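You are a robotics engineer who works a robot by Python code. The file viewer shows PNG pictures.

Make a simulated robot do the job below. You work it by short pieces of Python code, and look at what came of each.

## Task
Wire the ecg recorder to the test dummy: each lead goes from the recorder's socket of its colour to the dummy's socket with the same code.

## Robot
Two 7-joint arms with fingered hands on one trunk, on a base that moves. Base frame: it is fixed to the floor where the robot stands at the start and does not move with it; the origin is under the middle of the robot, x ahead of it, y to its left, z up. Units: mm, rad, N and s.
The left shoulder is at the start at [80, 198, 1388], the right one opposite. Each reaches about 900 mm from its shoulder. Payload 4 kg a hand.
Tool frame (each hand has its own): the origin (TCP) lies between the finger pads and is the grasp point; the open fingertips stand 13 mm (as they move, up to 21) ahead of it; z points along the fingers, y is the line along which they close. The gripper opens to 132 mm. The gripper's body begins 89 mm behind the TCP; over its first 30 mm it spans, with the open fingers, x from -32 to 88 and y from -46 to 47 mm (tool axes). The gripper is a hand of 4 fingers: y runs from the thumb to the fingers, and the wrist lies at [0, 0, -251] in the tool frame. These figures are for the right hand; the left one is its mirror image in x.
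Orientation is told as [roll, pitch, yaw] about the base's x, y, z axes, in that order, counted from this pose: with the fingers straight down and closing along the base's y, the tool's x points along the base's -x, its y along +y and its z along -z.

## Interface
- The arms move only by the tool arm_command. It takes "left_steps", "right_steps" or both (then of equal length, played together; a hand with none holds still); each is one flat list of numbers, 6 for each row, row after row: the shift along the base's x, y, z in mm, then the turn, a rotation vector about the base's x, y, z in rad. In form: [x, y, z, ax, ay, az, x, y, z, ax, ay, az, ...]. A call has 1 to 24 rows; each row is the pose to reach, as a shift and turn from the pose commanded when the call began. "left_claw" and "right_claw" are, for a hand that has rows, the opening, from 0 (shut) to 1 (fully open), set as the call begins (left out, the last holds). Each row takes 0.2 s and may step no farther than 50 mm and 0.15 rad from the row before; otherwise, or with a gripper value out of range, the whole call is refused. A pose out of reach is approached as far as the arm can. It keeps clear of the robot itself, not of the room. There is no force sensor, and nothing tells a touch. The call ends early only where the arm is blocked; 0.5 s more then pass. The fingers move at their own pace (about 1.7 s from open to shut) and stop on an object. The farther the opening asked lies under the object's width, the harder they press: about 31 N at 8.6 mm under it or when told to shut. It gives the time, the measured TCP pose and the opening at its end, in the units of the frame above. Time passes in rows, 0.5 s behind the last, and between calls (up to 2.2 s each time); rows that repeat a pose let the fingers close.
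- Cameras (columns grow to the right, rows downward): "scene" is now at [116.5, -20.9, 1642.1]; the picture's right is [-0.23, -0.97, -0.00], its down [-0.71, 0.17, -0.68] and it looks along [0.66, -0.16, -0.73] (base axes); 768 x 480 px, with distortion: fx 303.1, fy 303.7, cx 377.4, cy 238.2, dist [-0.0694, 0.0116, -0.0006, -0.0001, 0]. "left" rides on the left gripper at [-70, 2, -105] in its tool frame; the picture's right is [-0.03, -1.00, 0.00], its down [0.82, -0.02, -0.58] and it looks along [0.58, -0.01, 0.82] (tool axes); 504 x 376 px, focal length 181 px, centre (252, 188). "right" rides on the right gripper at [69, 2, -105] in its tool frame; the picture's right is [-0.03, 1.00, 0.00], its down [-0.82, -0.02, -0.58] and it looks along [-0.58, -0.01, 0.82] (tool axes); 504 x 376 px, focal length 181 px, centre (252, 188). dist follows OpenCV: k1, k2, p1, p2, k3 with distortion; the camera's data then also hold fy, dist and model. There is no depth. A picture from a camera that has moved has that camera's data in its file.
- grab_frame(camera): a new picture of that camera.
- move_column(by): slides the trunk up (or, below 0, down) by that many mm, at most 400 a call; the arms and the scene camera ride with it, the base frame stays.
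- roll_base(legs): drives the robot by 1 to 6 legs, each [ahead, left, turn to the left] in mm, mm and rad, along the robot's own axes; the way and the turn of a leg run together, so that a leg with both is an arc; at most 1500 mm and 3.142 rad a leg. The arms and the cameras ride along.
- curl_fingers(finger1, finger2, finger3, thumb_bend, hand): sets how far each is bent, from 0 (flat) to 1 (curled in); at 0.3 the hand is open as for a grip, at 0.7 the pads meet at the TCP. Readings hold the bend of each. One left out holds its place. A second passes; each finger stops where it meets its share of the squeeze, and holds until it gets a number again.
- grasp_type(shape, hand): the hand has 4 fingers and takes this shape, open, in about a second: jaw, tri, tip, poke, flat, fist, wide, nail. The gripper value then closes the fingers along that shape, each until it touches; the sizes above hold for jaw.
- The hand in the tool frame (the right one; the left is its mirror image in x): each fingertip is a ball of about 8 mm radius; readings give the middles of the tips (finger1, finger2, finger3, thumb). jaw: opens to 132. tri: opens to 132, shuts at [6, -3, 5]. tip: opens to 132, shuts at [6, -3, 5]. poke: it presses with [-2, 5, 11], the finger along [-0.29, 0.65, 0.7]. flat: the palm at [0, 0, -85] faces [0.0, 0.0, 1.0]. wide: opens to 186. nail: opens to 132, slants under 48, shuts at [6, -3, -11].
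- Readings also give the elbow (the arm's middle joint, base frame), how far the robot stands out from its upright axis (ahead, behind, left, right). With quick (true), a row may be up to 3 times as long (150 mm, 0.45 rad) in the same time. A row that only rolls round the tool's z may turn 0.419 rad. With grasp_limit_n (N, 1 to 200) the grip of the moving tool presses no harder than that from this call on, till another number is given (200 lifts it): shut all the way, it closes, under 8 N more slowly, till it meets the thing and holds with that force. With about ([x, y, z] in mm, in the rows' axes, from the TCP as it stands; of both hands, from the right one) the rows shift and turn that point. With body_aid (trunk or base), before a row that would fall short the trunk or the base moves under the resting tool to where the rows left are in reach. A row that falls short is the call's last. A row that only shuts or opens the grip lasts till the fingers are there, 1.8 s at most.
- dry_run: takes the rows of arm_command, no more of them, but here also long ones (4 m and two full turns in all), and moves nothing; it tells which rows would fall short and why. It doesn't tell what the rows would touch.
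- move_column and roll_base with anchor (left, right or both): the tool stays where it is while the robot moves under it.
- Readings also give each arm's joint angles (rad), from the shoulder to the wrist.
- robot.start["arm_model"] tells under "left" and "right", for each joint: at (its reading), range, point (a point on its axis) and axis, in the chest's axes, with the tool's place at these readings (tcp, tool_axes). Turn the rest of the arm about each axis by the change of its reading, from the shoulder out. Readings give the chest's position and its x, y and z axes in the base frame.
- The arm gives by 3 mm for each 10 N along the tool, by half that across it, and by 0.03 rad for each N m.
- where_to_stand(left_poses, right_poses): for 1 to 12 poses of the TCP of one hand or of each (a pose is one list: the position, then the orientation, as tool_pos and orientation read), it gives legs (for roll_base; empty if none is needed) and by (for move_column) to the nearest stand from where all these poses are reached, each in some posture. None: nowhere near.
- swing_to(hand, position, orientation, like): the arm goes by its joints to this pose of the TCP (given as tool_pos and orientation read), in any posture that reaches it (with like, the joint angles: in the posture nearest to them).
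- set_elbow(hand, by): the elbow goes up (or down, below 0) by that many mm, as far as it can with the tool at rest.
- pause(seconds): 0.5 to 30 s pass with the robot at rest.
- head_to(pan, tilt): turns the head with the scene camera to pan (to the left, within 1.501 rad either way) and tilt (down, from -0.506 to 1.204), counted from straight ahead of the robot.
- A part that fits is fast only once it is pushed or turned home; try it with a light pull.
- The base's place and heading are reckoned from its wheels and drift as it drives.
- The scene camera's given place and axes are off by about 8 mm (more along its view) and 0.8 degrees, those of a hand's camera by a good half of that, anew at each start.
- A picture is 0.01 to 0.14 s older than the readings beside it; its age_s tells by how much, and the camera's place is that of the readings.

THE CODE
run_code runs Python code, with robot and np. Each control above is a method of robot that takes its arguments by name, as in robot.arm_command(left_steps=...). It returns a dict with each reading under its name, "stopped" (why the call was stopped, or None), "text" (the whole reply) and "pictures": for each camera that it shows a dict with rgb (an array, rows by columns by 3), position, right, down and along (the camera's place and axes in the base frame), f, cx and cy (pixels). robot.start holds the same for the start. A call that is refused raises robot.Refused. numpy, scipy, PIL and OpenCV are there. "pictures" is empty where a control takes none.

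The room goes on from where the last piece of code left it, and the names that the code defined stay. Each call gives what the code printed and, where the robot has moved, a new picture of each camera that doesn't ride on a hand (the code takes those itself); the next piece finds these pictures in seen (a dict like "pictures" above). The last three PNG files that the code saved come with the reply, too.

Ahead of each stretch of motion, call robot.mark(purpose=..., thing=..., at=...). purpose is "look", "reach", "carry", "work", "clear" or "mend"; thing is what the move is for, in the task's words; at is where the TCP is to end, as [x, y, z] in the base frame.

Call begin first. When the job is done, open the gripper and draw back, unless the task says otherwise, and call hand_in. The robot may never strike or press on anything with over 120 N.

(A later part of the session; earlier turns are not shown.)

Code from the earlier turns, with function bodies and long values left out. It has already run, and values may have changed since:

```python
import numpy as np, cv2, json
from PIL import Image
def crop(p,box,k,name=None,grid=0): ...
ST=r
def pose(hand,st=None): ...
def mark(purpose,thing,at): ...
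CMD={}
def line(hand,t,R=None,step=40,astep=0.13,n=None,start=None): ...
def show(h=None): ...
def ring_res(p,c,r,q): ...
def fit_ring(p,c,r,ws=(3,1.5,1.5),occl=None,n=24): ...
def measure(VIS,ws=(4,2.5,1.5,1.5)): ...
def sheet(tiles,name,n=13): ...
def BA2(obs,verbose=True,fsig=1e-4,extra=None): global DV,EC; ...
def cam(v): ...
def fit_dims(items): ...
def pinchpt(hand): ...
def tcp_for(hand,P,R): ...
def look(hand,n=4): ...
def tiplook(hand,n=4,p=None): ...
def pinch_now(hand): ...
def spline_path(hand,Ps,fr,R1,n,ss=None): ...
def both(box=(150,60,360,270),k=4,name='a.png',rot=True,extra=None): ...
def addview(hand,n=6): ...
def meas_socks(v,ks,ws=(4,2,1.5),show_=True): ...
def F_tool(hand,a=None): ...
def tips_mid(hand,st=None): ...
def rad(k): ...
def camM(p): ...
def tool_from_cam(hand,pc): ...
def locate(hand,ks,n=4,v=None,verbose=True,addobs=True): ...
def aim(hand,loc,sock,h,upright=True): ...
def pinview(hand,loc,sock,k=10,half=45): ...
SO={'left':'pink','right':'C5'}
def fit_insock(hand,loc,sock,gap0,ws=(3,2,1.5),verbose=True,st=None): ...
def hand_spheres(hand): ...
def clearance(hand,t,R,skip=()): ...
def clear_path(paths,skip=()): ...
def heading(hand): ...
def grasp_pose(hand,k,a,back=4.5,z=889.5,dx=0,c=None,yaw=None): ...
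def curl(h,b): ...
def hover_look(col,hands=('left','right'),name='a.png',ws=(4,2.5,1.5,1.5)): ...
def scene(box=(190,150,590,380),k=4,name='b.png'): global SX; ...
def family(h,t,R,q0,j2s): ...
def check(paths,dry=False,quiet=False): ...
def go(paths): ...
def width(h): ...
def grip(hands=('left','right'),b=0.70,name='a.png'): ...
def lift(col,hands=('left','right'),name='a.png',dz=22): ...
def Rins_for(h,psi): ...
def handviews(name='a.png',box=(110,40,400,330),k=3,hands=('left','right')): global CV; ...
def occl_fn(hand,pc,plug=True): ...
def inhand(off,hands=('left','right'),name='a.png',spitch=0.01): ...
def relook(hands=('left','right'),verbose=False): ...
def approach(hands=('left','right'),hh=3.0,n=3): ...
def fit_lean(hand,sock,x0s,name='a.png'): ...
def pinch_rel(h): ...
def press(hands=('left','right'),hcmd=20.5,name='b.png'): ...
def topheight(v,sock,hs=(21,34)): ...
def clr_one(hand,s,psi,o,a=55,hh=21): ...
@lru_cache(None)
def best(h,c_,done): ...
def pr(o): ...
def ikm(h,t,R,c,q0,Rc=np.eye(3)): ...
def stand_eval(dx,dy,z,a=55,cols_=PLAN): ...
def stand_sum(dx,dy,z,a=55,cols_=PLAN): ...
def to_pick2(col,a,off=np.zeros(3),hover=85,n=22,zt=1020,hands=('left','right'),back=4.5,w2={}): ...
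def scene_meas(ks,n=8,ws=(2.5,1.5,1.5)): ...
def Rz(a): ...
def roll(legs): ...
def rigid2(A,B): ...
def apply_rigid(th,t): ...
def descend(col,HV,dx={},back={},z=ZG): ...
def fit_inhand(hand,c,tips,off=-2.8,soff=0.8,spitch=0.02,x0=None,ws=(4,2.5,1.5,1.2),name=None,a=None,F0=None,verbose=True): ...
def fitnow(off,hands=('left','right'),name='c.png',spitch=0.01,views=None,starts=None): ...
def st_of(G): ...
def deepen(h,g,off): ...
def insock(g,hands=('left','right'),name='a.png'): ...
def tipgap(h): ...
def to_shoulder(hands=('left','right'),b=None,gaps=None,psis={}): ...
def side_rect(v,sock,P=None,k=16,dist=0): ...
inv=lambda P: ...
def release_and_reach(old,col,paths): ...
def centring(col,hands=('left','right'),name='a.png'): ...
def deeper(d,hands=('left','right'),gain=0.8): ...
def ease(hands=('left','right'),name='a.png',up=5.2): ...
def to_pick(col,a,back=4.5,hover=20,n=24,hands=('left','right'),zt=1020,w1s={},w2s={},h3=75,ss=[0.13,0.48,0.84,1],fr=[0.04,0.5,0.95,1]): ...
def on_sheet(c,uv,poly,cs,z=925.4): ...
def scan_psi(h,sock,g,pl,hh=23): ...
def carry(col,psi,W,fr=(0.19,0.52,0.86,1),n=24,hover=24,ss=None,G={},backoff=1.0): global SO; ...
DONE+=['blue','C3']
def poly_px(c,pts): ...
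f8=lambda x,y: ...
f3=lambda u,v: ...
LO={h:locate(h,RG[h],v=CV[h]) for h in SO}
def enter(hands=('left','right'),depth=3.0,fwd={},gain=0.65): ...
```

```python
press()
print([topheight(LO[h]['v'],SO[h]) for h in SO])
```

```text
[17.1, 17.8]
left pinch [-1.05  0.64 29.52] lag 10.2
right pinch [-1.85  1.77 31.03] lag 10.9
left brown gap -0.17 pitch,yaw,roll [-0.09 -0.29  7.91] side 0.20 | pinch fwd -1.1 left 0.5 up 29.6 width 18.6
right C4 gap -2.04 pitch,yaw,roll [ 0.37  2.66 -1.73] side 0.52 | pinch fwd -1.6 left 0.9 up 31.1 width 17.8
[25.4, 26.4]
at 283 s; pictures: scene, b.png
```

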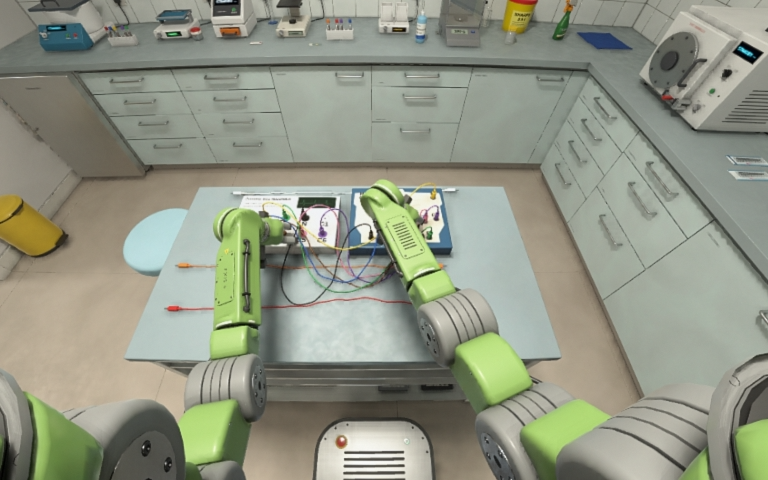

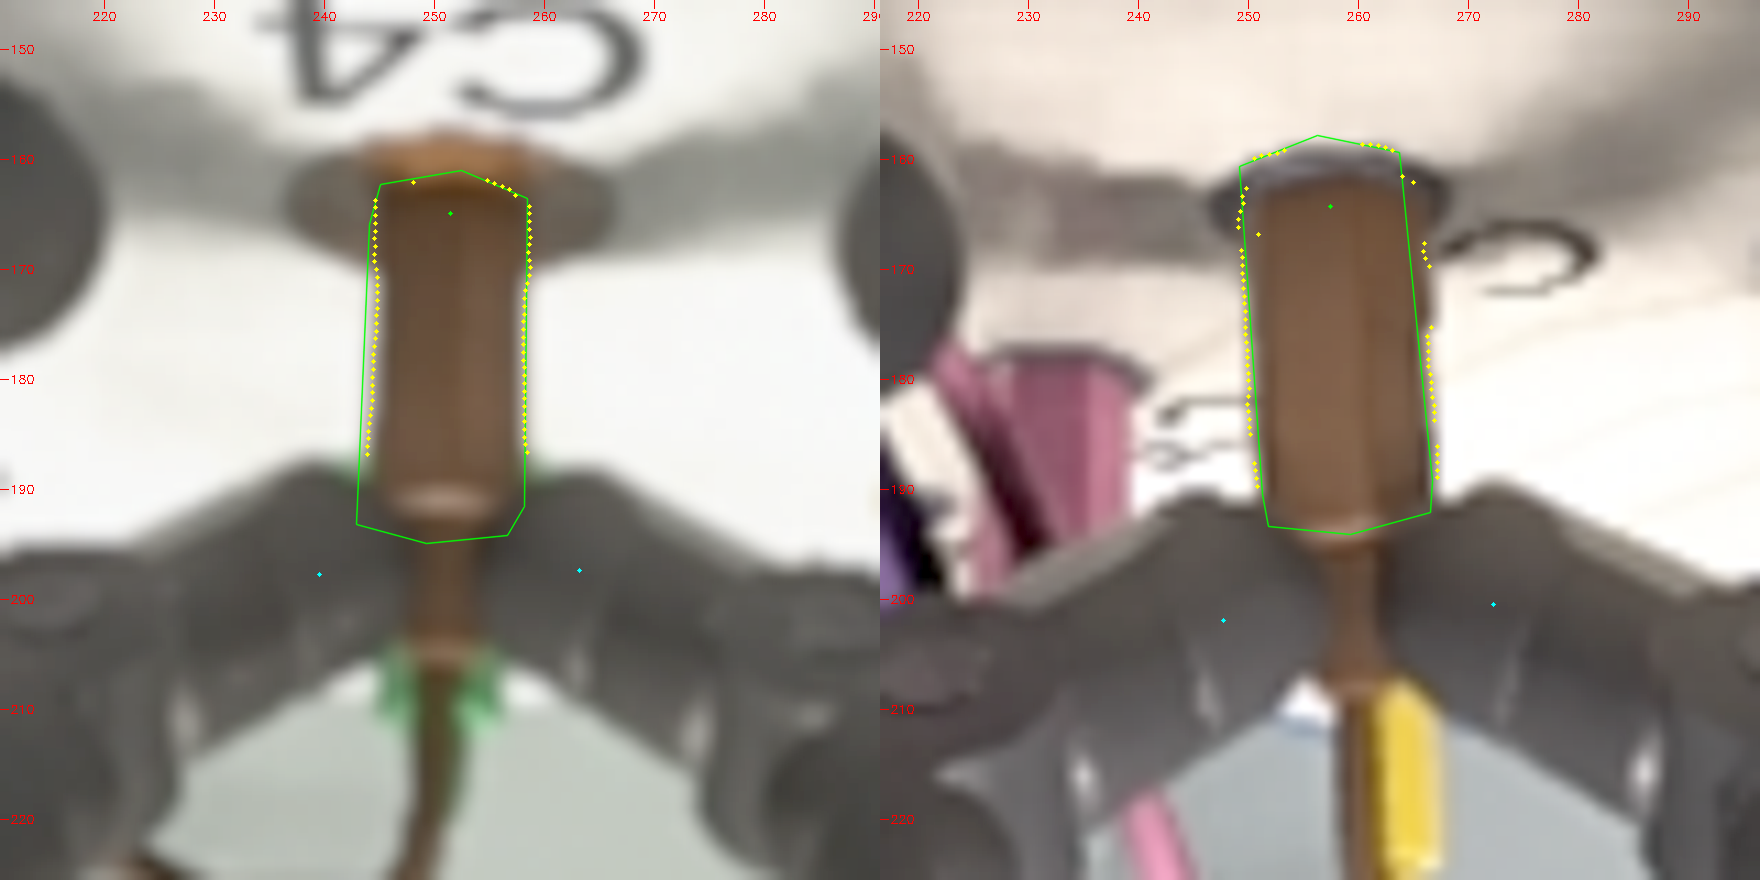

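```python
ease()
```

```text
pressed [25.4, 26.4]
pulled [25.9, 26.2] [array([-1.41, -0.76, 35.34]), array([ 0.59,  0.53, 35.81])]
at 285 s; pictures: scene, a.png
```

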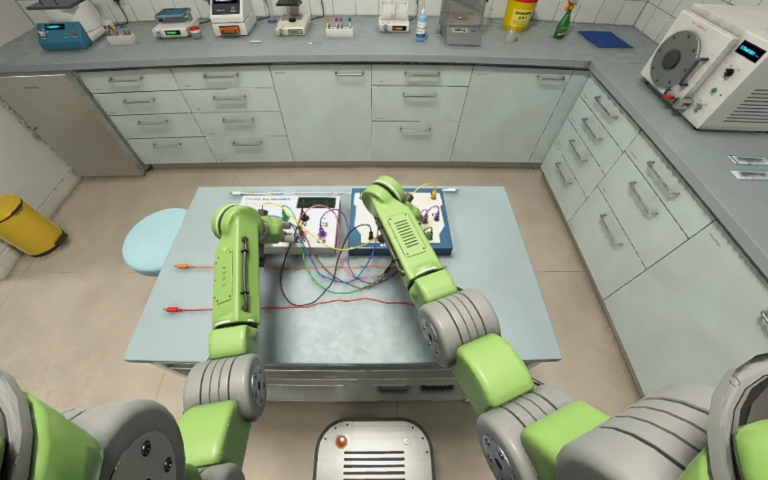

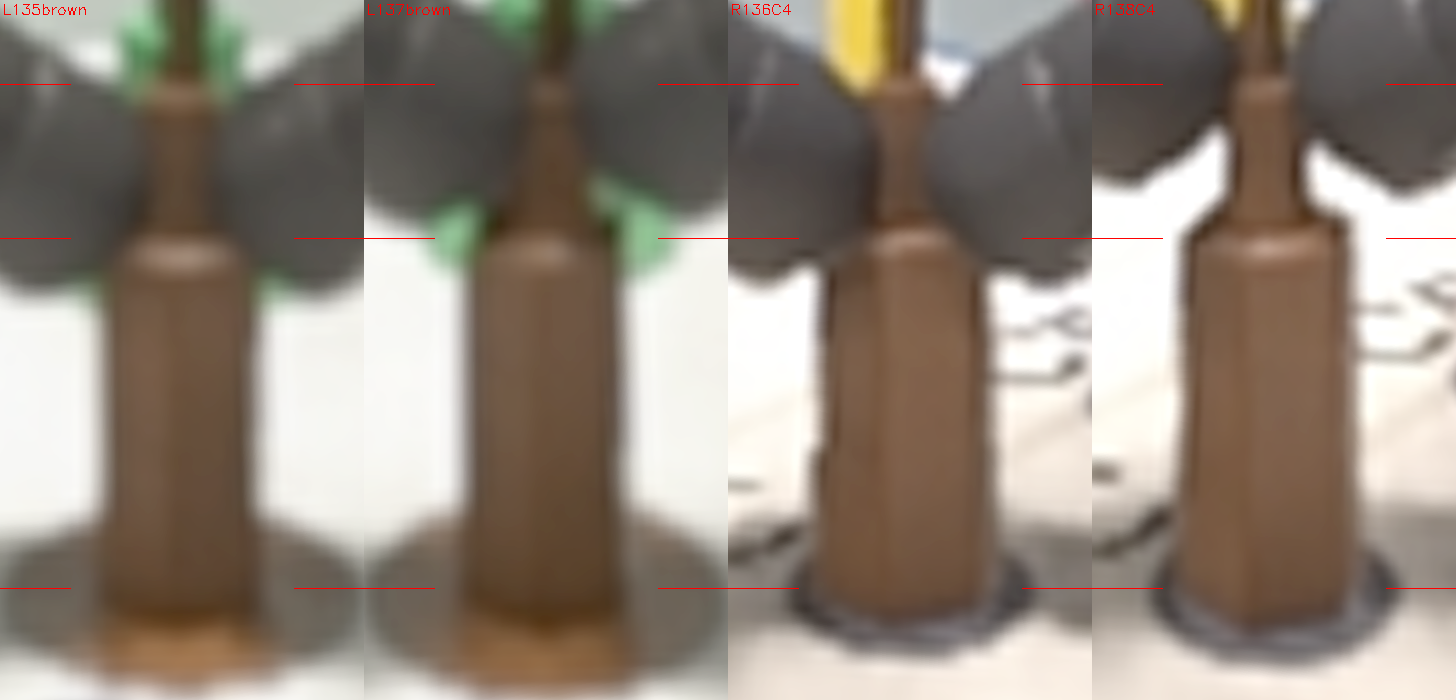

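```python
h='right'; v0=LO[h]['v']; m,_=pinch_rel(h); t=CMD[h][0]-m*[0.6,0.6,0]
p=line(h,t+[0,0,-3],n=1); p+=line(h,t+[0,0,17.0-m[2]],n=5,start=p[-1]); mark('work','plug of the brown lead at C4',p[-1][0]); go({h:p}); relook((h,))
print(pinch_rel(h)[1],'lag %.1f'%(LO[h]['t']-CMD[h][0])[2],topheight(LO[h]['v'],'C4'),width(h)); v1=LO[h]['v']
ease((h,),name='b.png',up=4.5)
Image.fromarray(np.hstack([side_rect(v,'C4',k=14) for v in ('R136',v0,v1,LO[h]['v'])])).save('a.png')
```

```text
[ 0.1   0.69 29.23] lag 11.8 26.0 20.300985197768114
pressed [26.0]
pulled [26.0] [array([-0.03,  0.62, 33.62])]
at 287 s; pictures: scene, b.png, a.png
```

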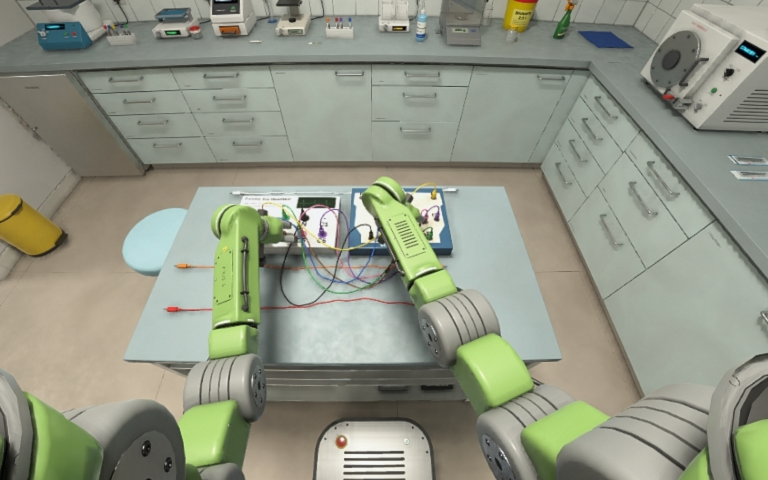

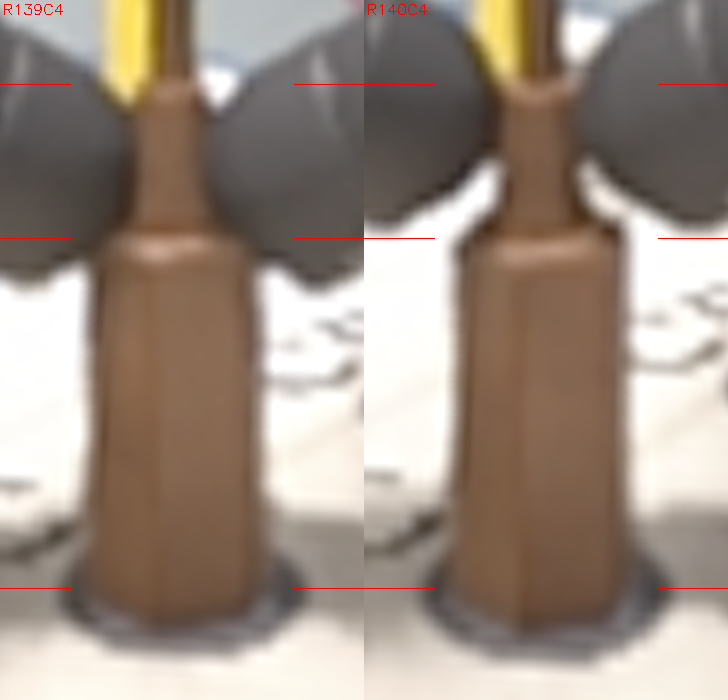

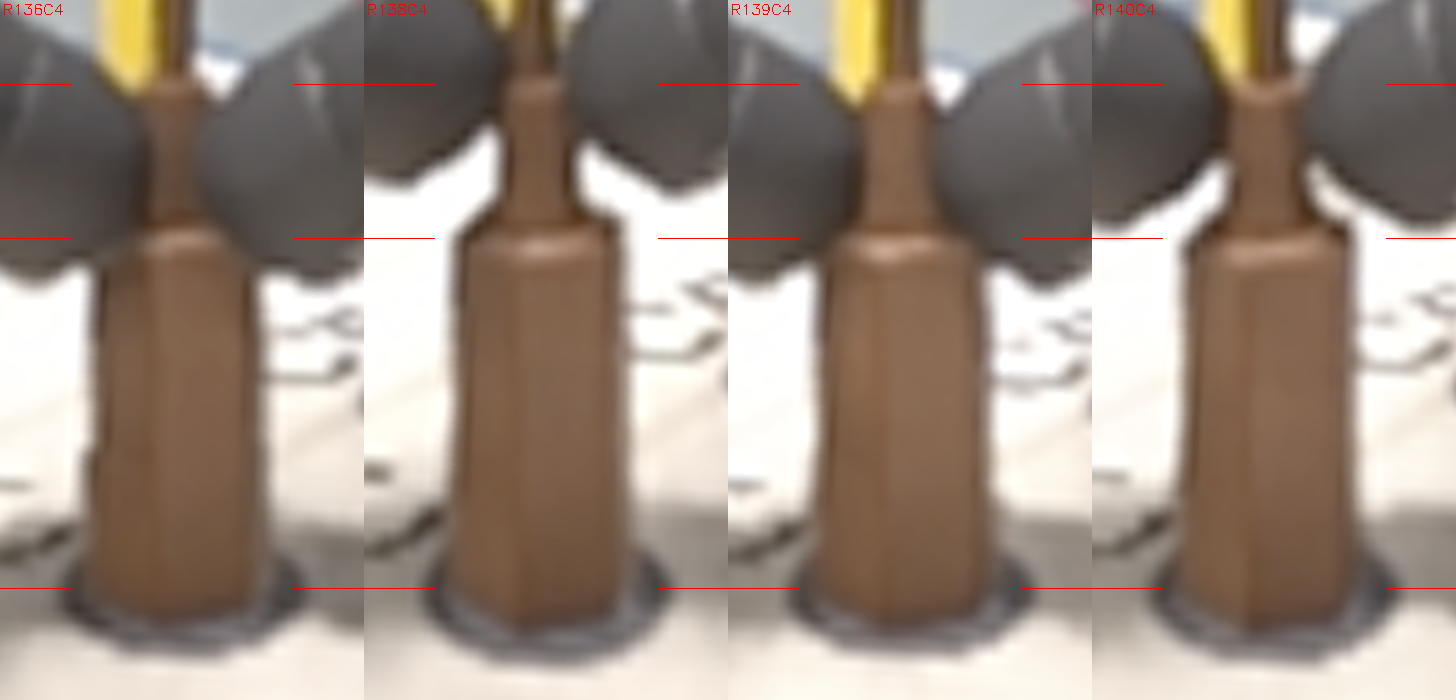

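```python
import inspect
DONE
for k in ('brown','C4'):
    if k not in DONE:
        (DONE.append if isinstance(DONE,list) else DONE.add)(k)
print(DONE)
```

```text
['pink', 'C5', 'purple', 'C6', 'black', 'N', 'green', 'F', 'yellow', 'L', 'blue', 'C3', 'brown', 'C4']
at 287 s; pictures: none, as the robot has not moved
```

```python
scene((100,100,680,440),3)
show()
```

```text
left t [946.87  70.72 955.2 ] err [0.71 0.07 0.4 ] [3.42 1.84 1.49] q [0.183, -0.213, 1.018, 0.942, 0.52, -1.4, -1.398] 
   w 40.0 [0.62, 0.67, 0.7, 0.43] [[-17.9, 27.1, -11.5], [19.1, 11.7, 6.0], [18.7, -9.0, 4.5], [-17.9, -28.1, -10.4]]
right t [ 984.95 -306.45  954.6 ] err [0.98 2.01 0.76] [-3.94  1.77 -5.5 ] q [-0.353, 0.239, 0.84, 0.52, -0.047, -1.55, -0.04] 
   w 41.5 [0.62, 0.69, 0.69, 0.44] [[17.7, 28.1, -10.0], [-18.2, 9.6, 5.0], [-18.1, -10.2, 5.0], [18.6, -29.1, -11.4]]
at 287 s; pictures: b.png
```

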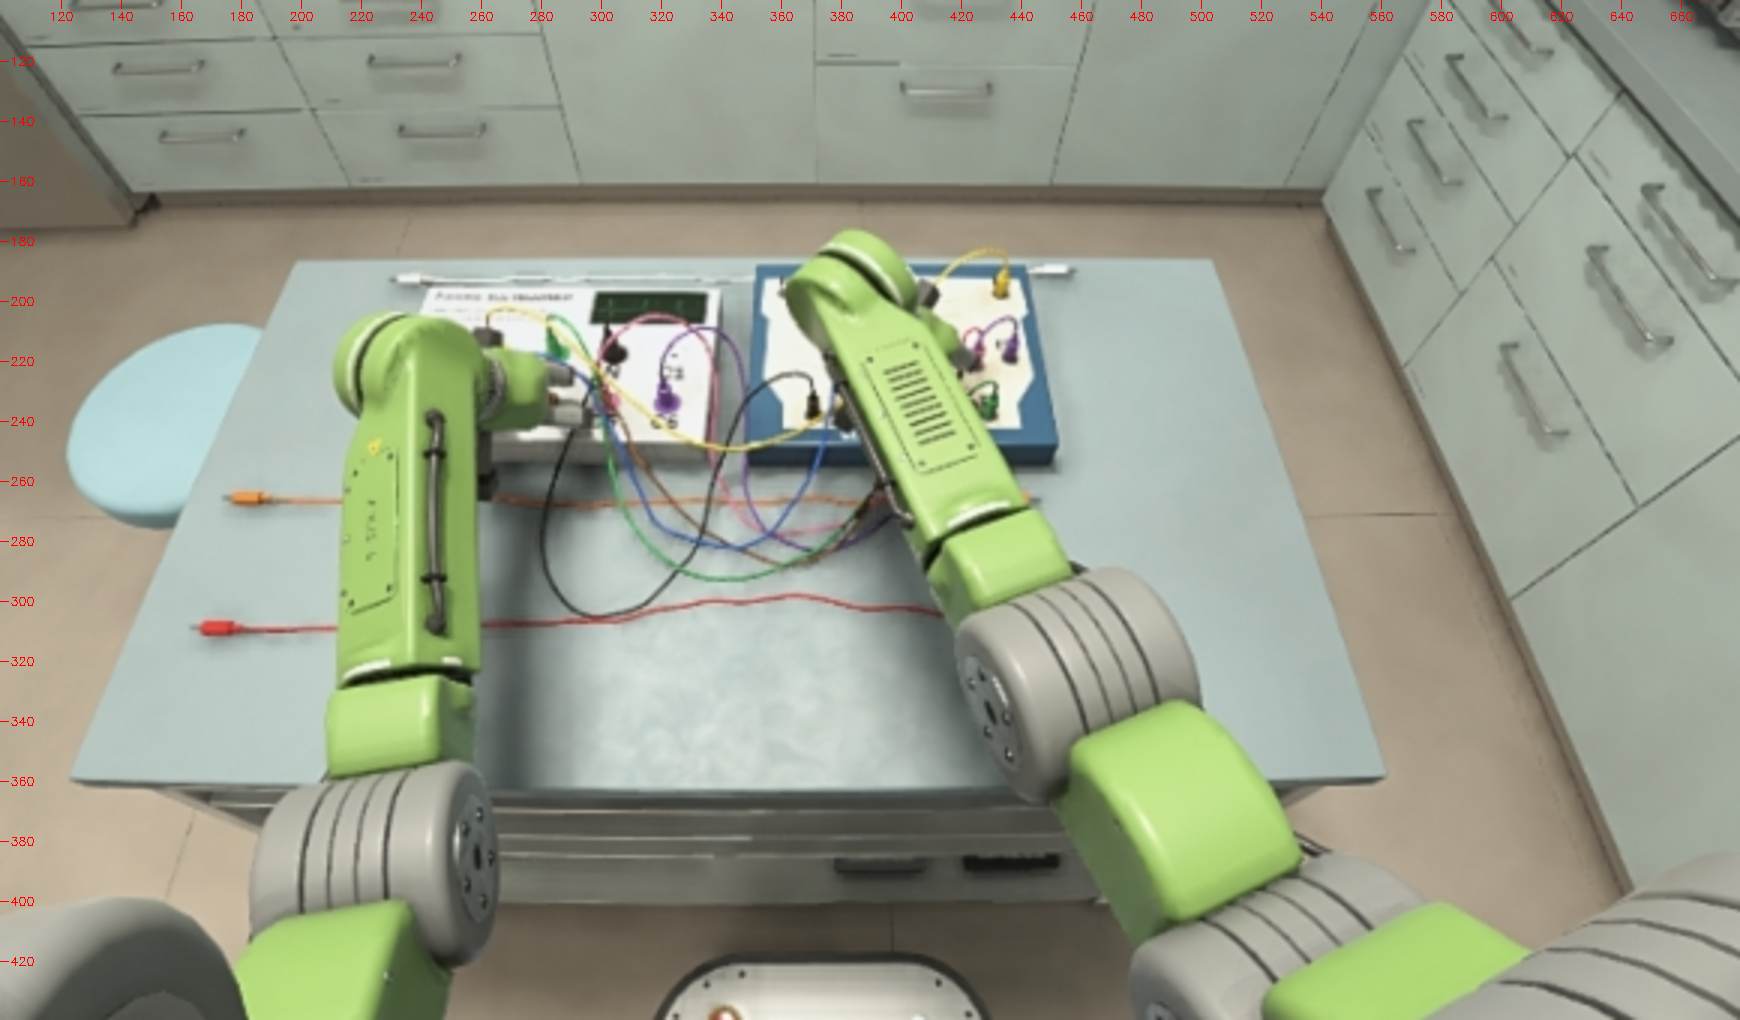

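```python
p,out=scene_meas(['p_redL','p_orangeL'])
paths=to_pick('red',np.radians(57),w1s={'right':(8,62),'left':(30,40)},w2s={'right':[860,-365,1055],'left':[830,215,1025]},h3=75)
clear_path(paths,skip=('brown','C4')); print(check(paths,True))
for h in paths:
    print(h,[ (t+R@pinchpt(h)).round(0).tolist() for t,R in paths[h][::2]])
```

```text
p_redL [0.93 0.66] res 0.03 n 22
p_orangeL [5.58 1.09] res 0.28 n 19
left {'table': '21@23', 'box': '36@0', 'plugs': '35@0'}
right {'table': '21@23', 'box': '44@0', 'plugs': '30@0'}
hands apart 196
left 24 step 27 0.138 ik 0.4 min [ 0.19 -0.35  0.77  0.96 -0.54 -2.18 -2.91] max [ 0.38 -0.23  1.28  1.15  0.61 -1.46 -1.37] end [ 0.36 -0.28  0.77  1.04 -0.54 -1.49 -2.87] | trunk margin 24 row 20
right 24 step 25 0.167 ik 0.4 min [-0.52 -0.31  0.9   0.48 -0.   -2.72 -1.78] max [-0.33  0.22  1.42  0.7   0.46 -1.62 -0.06] end [-0.52 -0.2   0.97  0.65  0.05 -2.44 -1.78] | trunk margin 62 row 14
every row is in reach
False
left [[955.0, 70.0, 976.0], [935.0, 71.0, 1000.0], [912.0, 85.0, 1010.0], [887.0, 121.0, 1017.0], [860.0, 165.0, 1022.0], [836.0, 206.0, 1025.0], [812.0, 240.0, 1022.0], [786.0, 276.0, 1012.0], [762.0, 308.0, 995.0], [747.0, 329.0, 976.0], [745.0, 333.0, 955.0], [745.0, 333.0, 926.0]]
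right [[997.0, -317.0, 984.0], [992.0, -315.0, 1020.0], [976.0, -319.0, 1034.0], [943.0, -332.0, 1045.0], [904.0, -348.0, 1052.0], [868.0, -362.0, 1055.0], [837.0, -373.0, 1051.0], [804.0, -384.0, 1033.0], [775.0, -393.0, 1008.0], [755.0, -400.0, 980.0], [752.0, -401.0, 954.0], [752.0, -401.0, 925.0]]
at 287 s; pictures: scene
```

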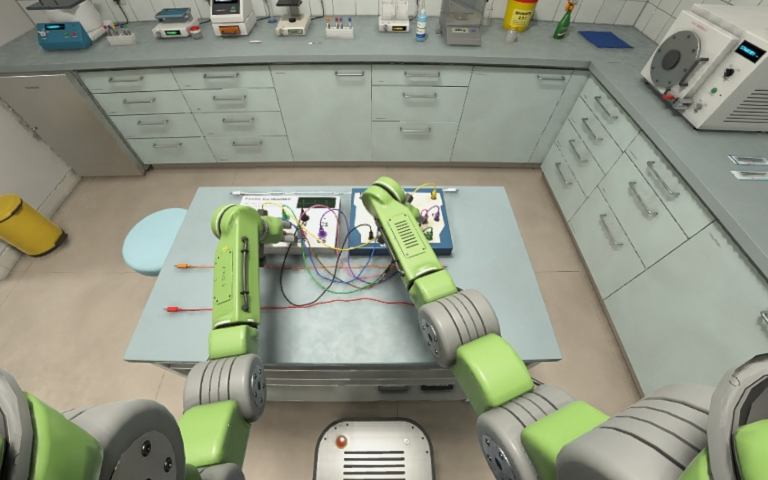

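```python
paths=to_pick('red',np.radians(57),w1s={'right':(8,62),'left':(30,40)},w2s={'right':[860,-365,1055],'left':[830,215,1025]},h3=75,fr=[0.05,0.49,0.915,1])
clear_path(paths,skip=('brown','C4')); ok=check(paths,False); print(ok)
if ok:
    release_and_reach('brown','red',paths)
    HV=hover_look('red')
    scene((130,150,520,360),4)
```

```text
left {'table': '21@23', 'box': '36@0', 'plugs': '35@0'}
right {'table': '21@23', 'box': '44@0', 'plugs': '30@0'}
hands apart 196
left 24 step 27 0.129 ik 0.3 min [ 0.19 -0.34  0.77  0.96 -0.54 -2.18 -2.89] max [ 0.41 -0.23  1.28  1.15  0.61 -1.47 -1.37] end [ 0.36 -0.28  0.77  1.04 -0.54 -1.5  -2.87] | trunk margin 25 row 20
right 24 step 25 0.156 ik 0.0 min [-0.52 -0.34  0.9   0.49 -0.   -2.7  -1.79] max [-0.33  0.22  1.44  0.69  0.46 -1.62 -0.07] end [-0.52 -0.2   0.98  0.64  0.05 -2.43 -1.79] | trunk margin 61 row 15
False
at 287 s; pictures: none, as the robot has not moved
```

```python
for fr in ([0.07,0.48,0.90,1],[0.08,0.48,0.89,1],[0.09,0.48,0.88,1]):
    paths=to_pick('red',np.radians(57),w1s={'right':(8,62),'left':(30,40)},w2s={'right':[860,-365,1055],'left':[830,215,1025]},h3=75,fr=fr)
    ok=check(paths,quiet=True)
    if ok: break
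if not ok:
    paths=to_pick('red',np.radians(57),n=26,w1s={'right':(8,62),'left':(30,40)},w2s={'right':[860,-365,1055],'left':[830,215,1025]},h3=75,fr=[0.05,0.49,0.915,1]); ok=check(paths,quiet=True)
print(fr,len(paths['left']),ok); clear_path(paths,skip=('brown','C4'))
if ok:
    release_and_reach('brown','red',paths)
    HV=hover_look('red')
    scene((130,150,520,360),4)
```

```text
[0.07, 0.48, 0.9, 1] 24 True
left {'table': '21@23', 'box': '37@0', 'plugs': '36@0'}
right {'table': '21@23', 'box': '44@0', 'plugs': '30@0'}
hands apart 194
left p_redL shift [0.35 2.26 0.  ] yaw 90.9 res 0.11 n 76 bias [-0.24 -0.31  0.74]
right p_redR shift [-1.29  2.78  0.  ] yaw -92.8 res 0.15 n 83 bias [0.11 0.7  0.34]
at 295 s; pictures: scene, a.png, b.png
```

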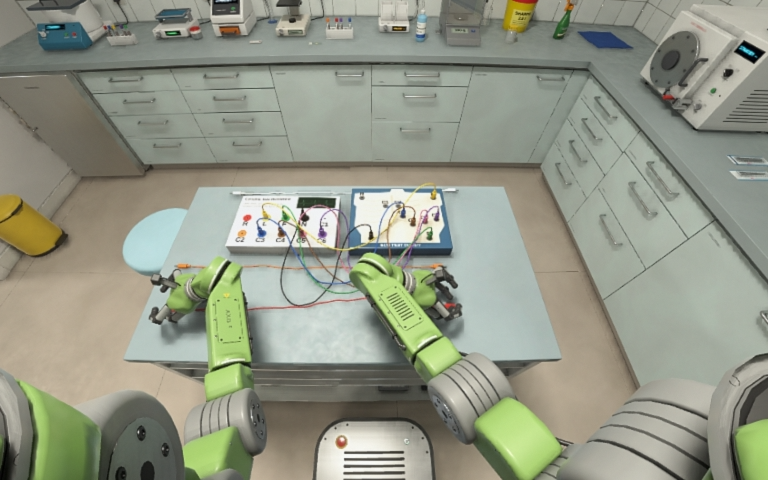

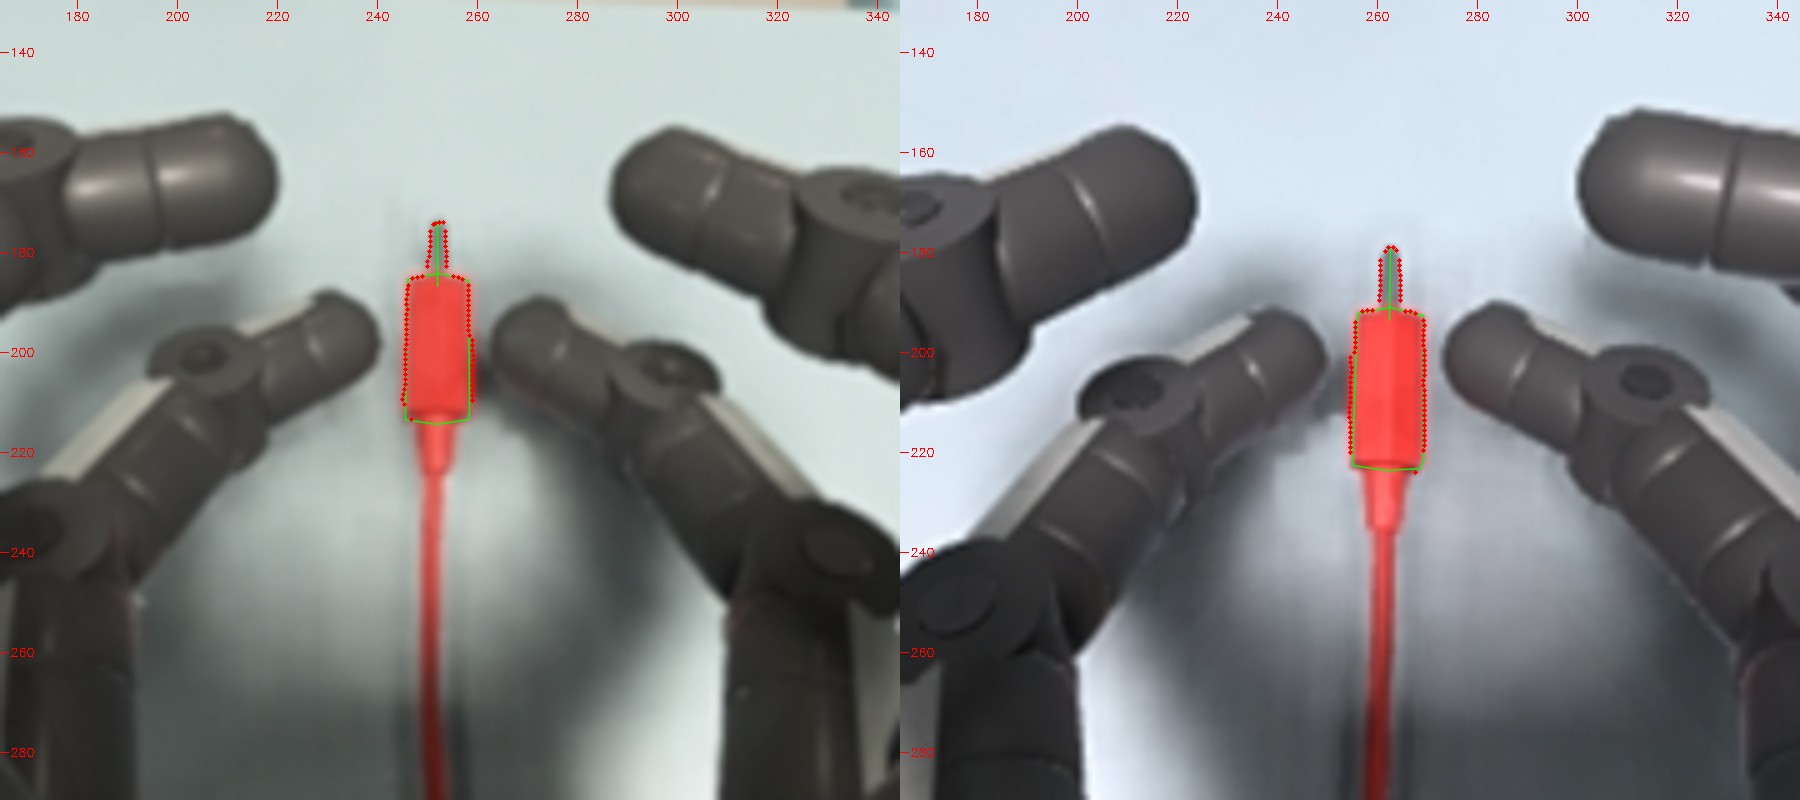

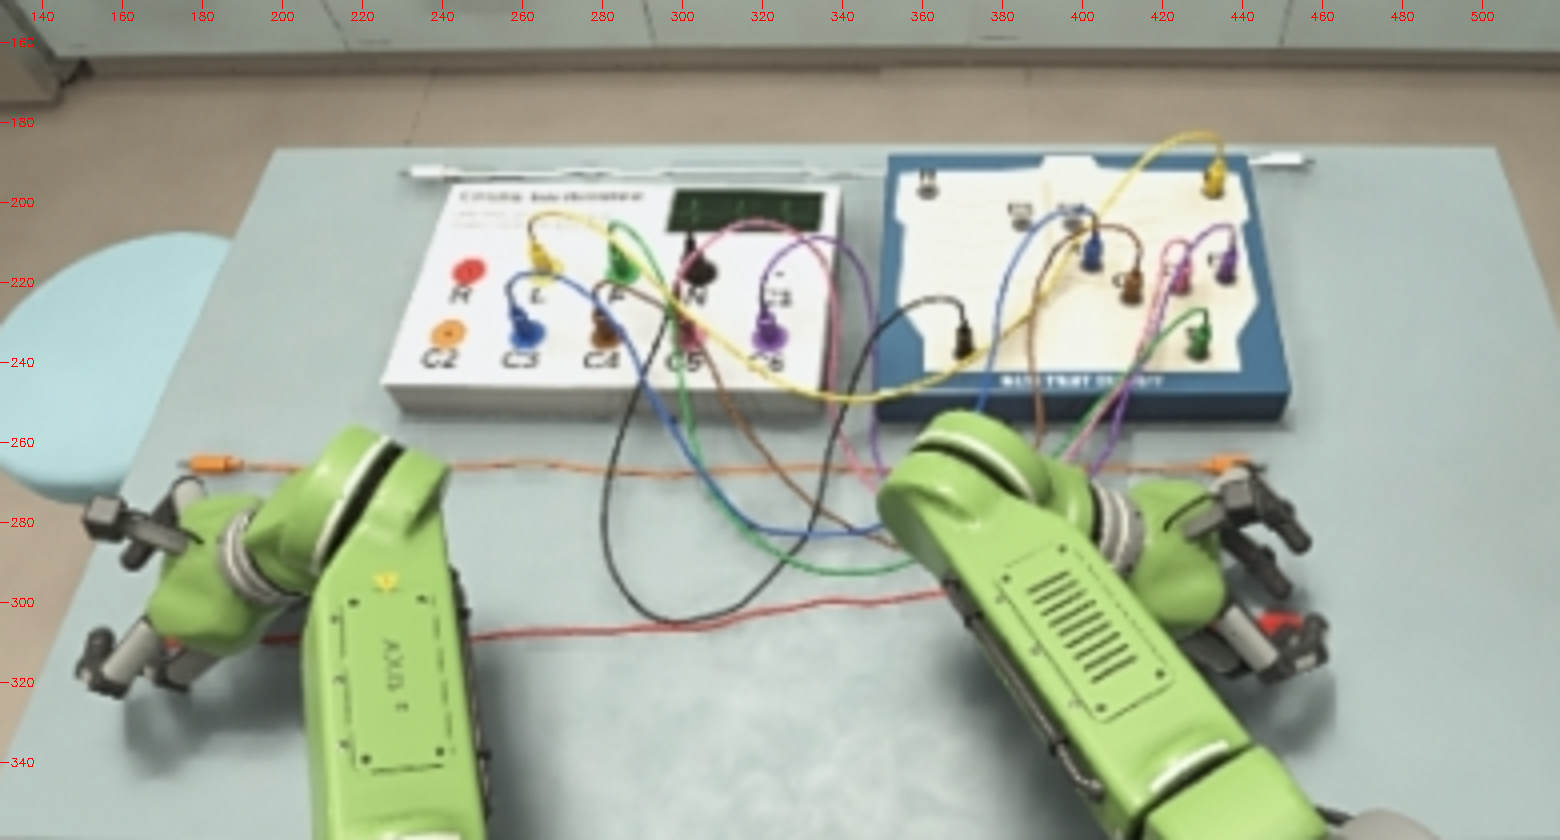

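```python
descend('red',HV,dx={'left':-0.3,'right':-0.6},back={'left':5,'right':5},z={'left':888.9,'right':889.1})
CE=centring('red')
```

```text
down {'left': [-0.2, -1.5, 2.1], 'right': [0.9, 1.5, 0.3]}
left plug y in tool -0.48 along 5.3 yaw 0.3 [[17.8, 15.7, 4.4], [17.9, -15.2, 5.4]]
right plug y in tool -0.95 along 3.7 yaw -0.7 [[-17.7, 15.4, 4.5], [-18.8, -16.0, 5.4]]
at 296 s; pictures: scene, a.png
```

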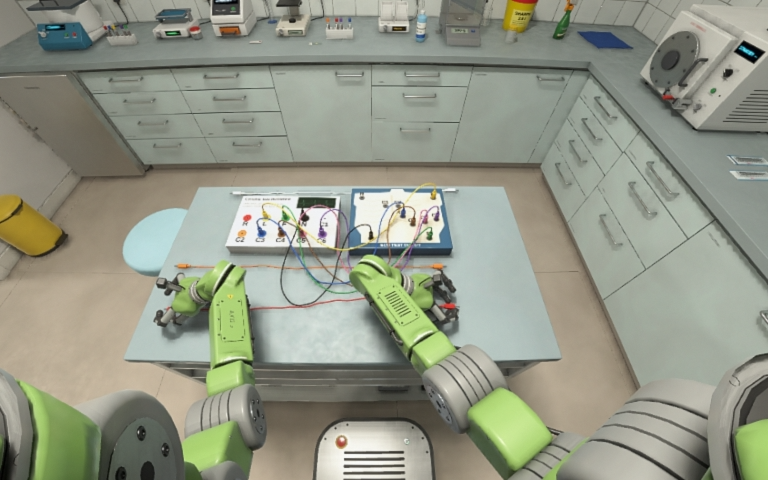

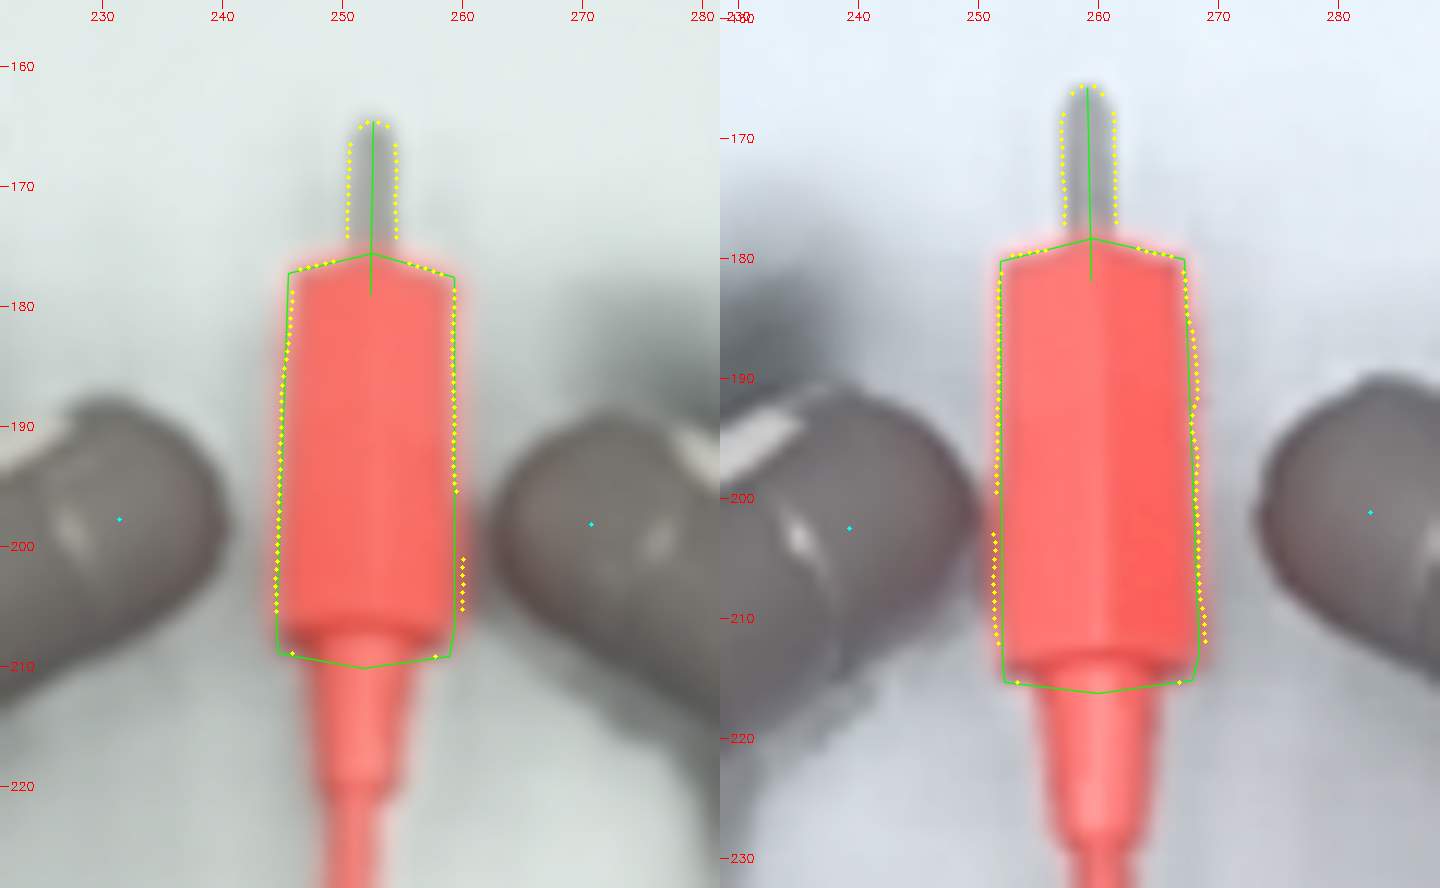

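```python
go({'left':line('left',CMD['left'][0]+[0,0,-1.0],n=1),'right':line('right',CMD['right'][0]+CMD['right'][1][:,1]*(-0.7),n=1)})
print({h:(pose(h)[0]+pose(h)[1]@pinchpt(h)).round(1).tolist() for h in CMD})
grip(name='b.png'); GST=ST
```

```text
{'left': [745.8, 333.6, 891.4], 'right': [751.7, -396.8, 889.2]}
left width 23.6 [[18.1, 11.7, 6.6], [18.4, -11.9, 7.1]] err [-0.05 -0.97  3.  ]
right width 24.0 [[-18.7, 16.4, 8.0], [-17.6, -7.5, 6.5]] err [1.16 0.89 1.78]
at 299 s; pictures: scene, b.png
```

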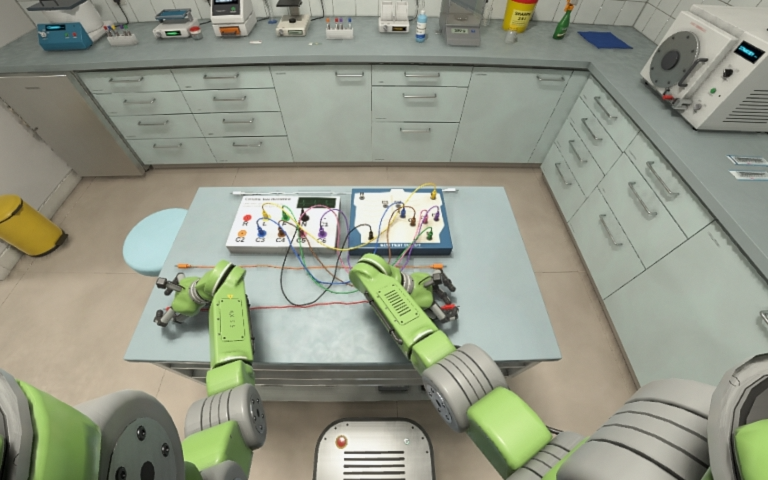

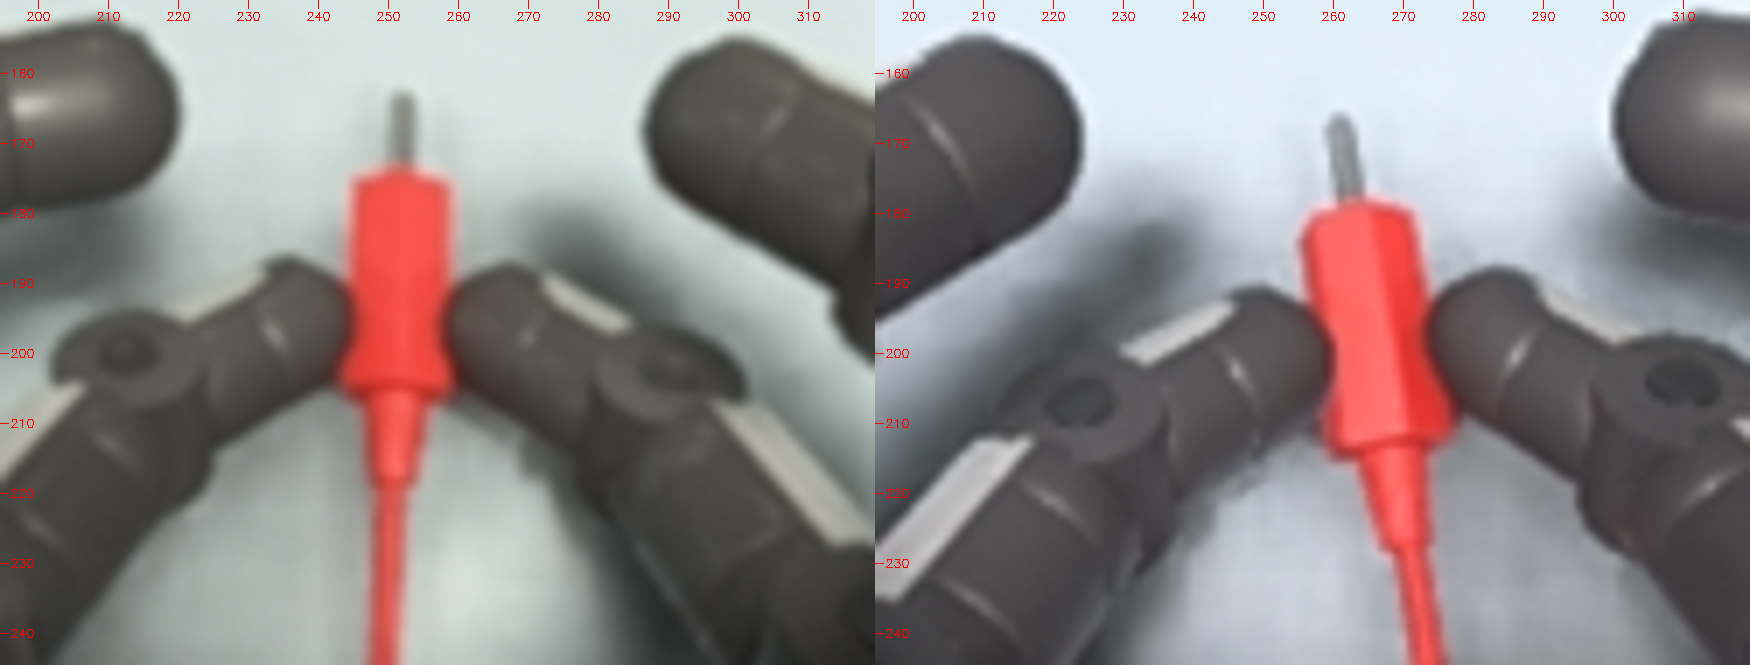

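```python
lift('red')
G=fitnow({'left':-3.6,'right':-3.3})
show()
scan_psi('left','red',G['left'],range(-40,1,10)); scan_psi('right','R',G['right'],range(-10,41,10))
```

```text
left width 23.6 [[18.1, 11.7, 6.6], [18.4, -11.9, 7.1]]
right width 24.7 [[-17.6, 14.1, 10.1], [-17.4, -10.3, 6.5]]
left [ 6.36  0.05 -3.62] [ 0.27  0.41 59.44] tip [ 3.53  0.18 36.45] px [252.05 163.11] score 59
right [ 2.87  0.01 -3.32] [ 0.22  7.83 18.66] tip [-4.54 -2.12 34.56] px [257.08 165.59] score 64
left t [744.57 337.93 927.9 ] err [-0.34 -1.38  0.4 ] [-0.86  1.62 -5.39] q [0.36, -0.279, 0.794, 1.014, -0.541, -1.499, -2.861] 
   w 40.4 [0.62, 0.67, 0.67, 0.44] [[-17.9, 27.1, -11.5], [18.1, 11.7, 6.6], [18.4, -11.9, 7.1], [-17.9, -28.1, -10.4]]
right t [ 750.11 -400.57  928.2 ] err [-0.58  1.67 -0.62] [-0.27 -2.17  5.24] q [-0.518, -0.164, 1.059, 0.469, 0.086, -2.438, -1.703] 
   w 41.5 [0.62, 0.64, 0.68, 0.44] [[17.7, 28.1, -10.0], [-17.6, 14.1, 10.1], [-17.4, -10.3, 6.5], [18.4, -29.0, -10.8]]
left -40 box 12.2 plugs 36.6 ik 0 J4 0.22 margin 168
left -30 box 12.2 plugs 27.3 ik 0 J4 0.31 margin 140
left -20 box 12.2 plugs 15.9 ik 0 J4 0.38 margin 119
left -10 box 12.2 plugs 6.3 ik 0 J4 0.45 margin 103
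left 0 box 12.2 plugs 1.9 ik 0 J4 0.49 margin 92
right -10 box 6.9 plugs 45.3 ik 1 J4 0.33 margin 72
right 0 box 6.9 plugs 32.3 ik 0 J4 0.18 margin 78
right 10 box 6.9 plugs 29.3 ik 0 J4 0.18 margin 84
right 20 box 6.9 plugs 36.8 ik 0 J4 0.21 margin 92
right 30 box 6.9 plugs 48.7 ik 10 J4 0.41 margin 99
right 40 box 6.9 plugs 38.3 ik 35 J4 0.52 margin 103
at 301 s; pictures: scene, a.png, c.png
```

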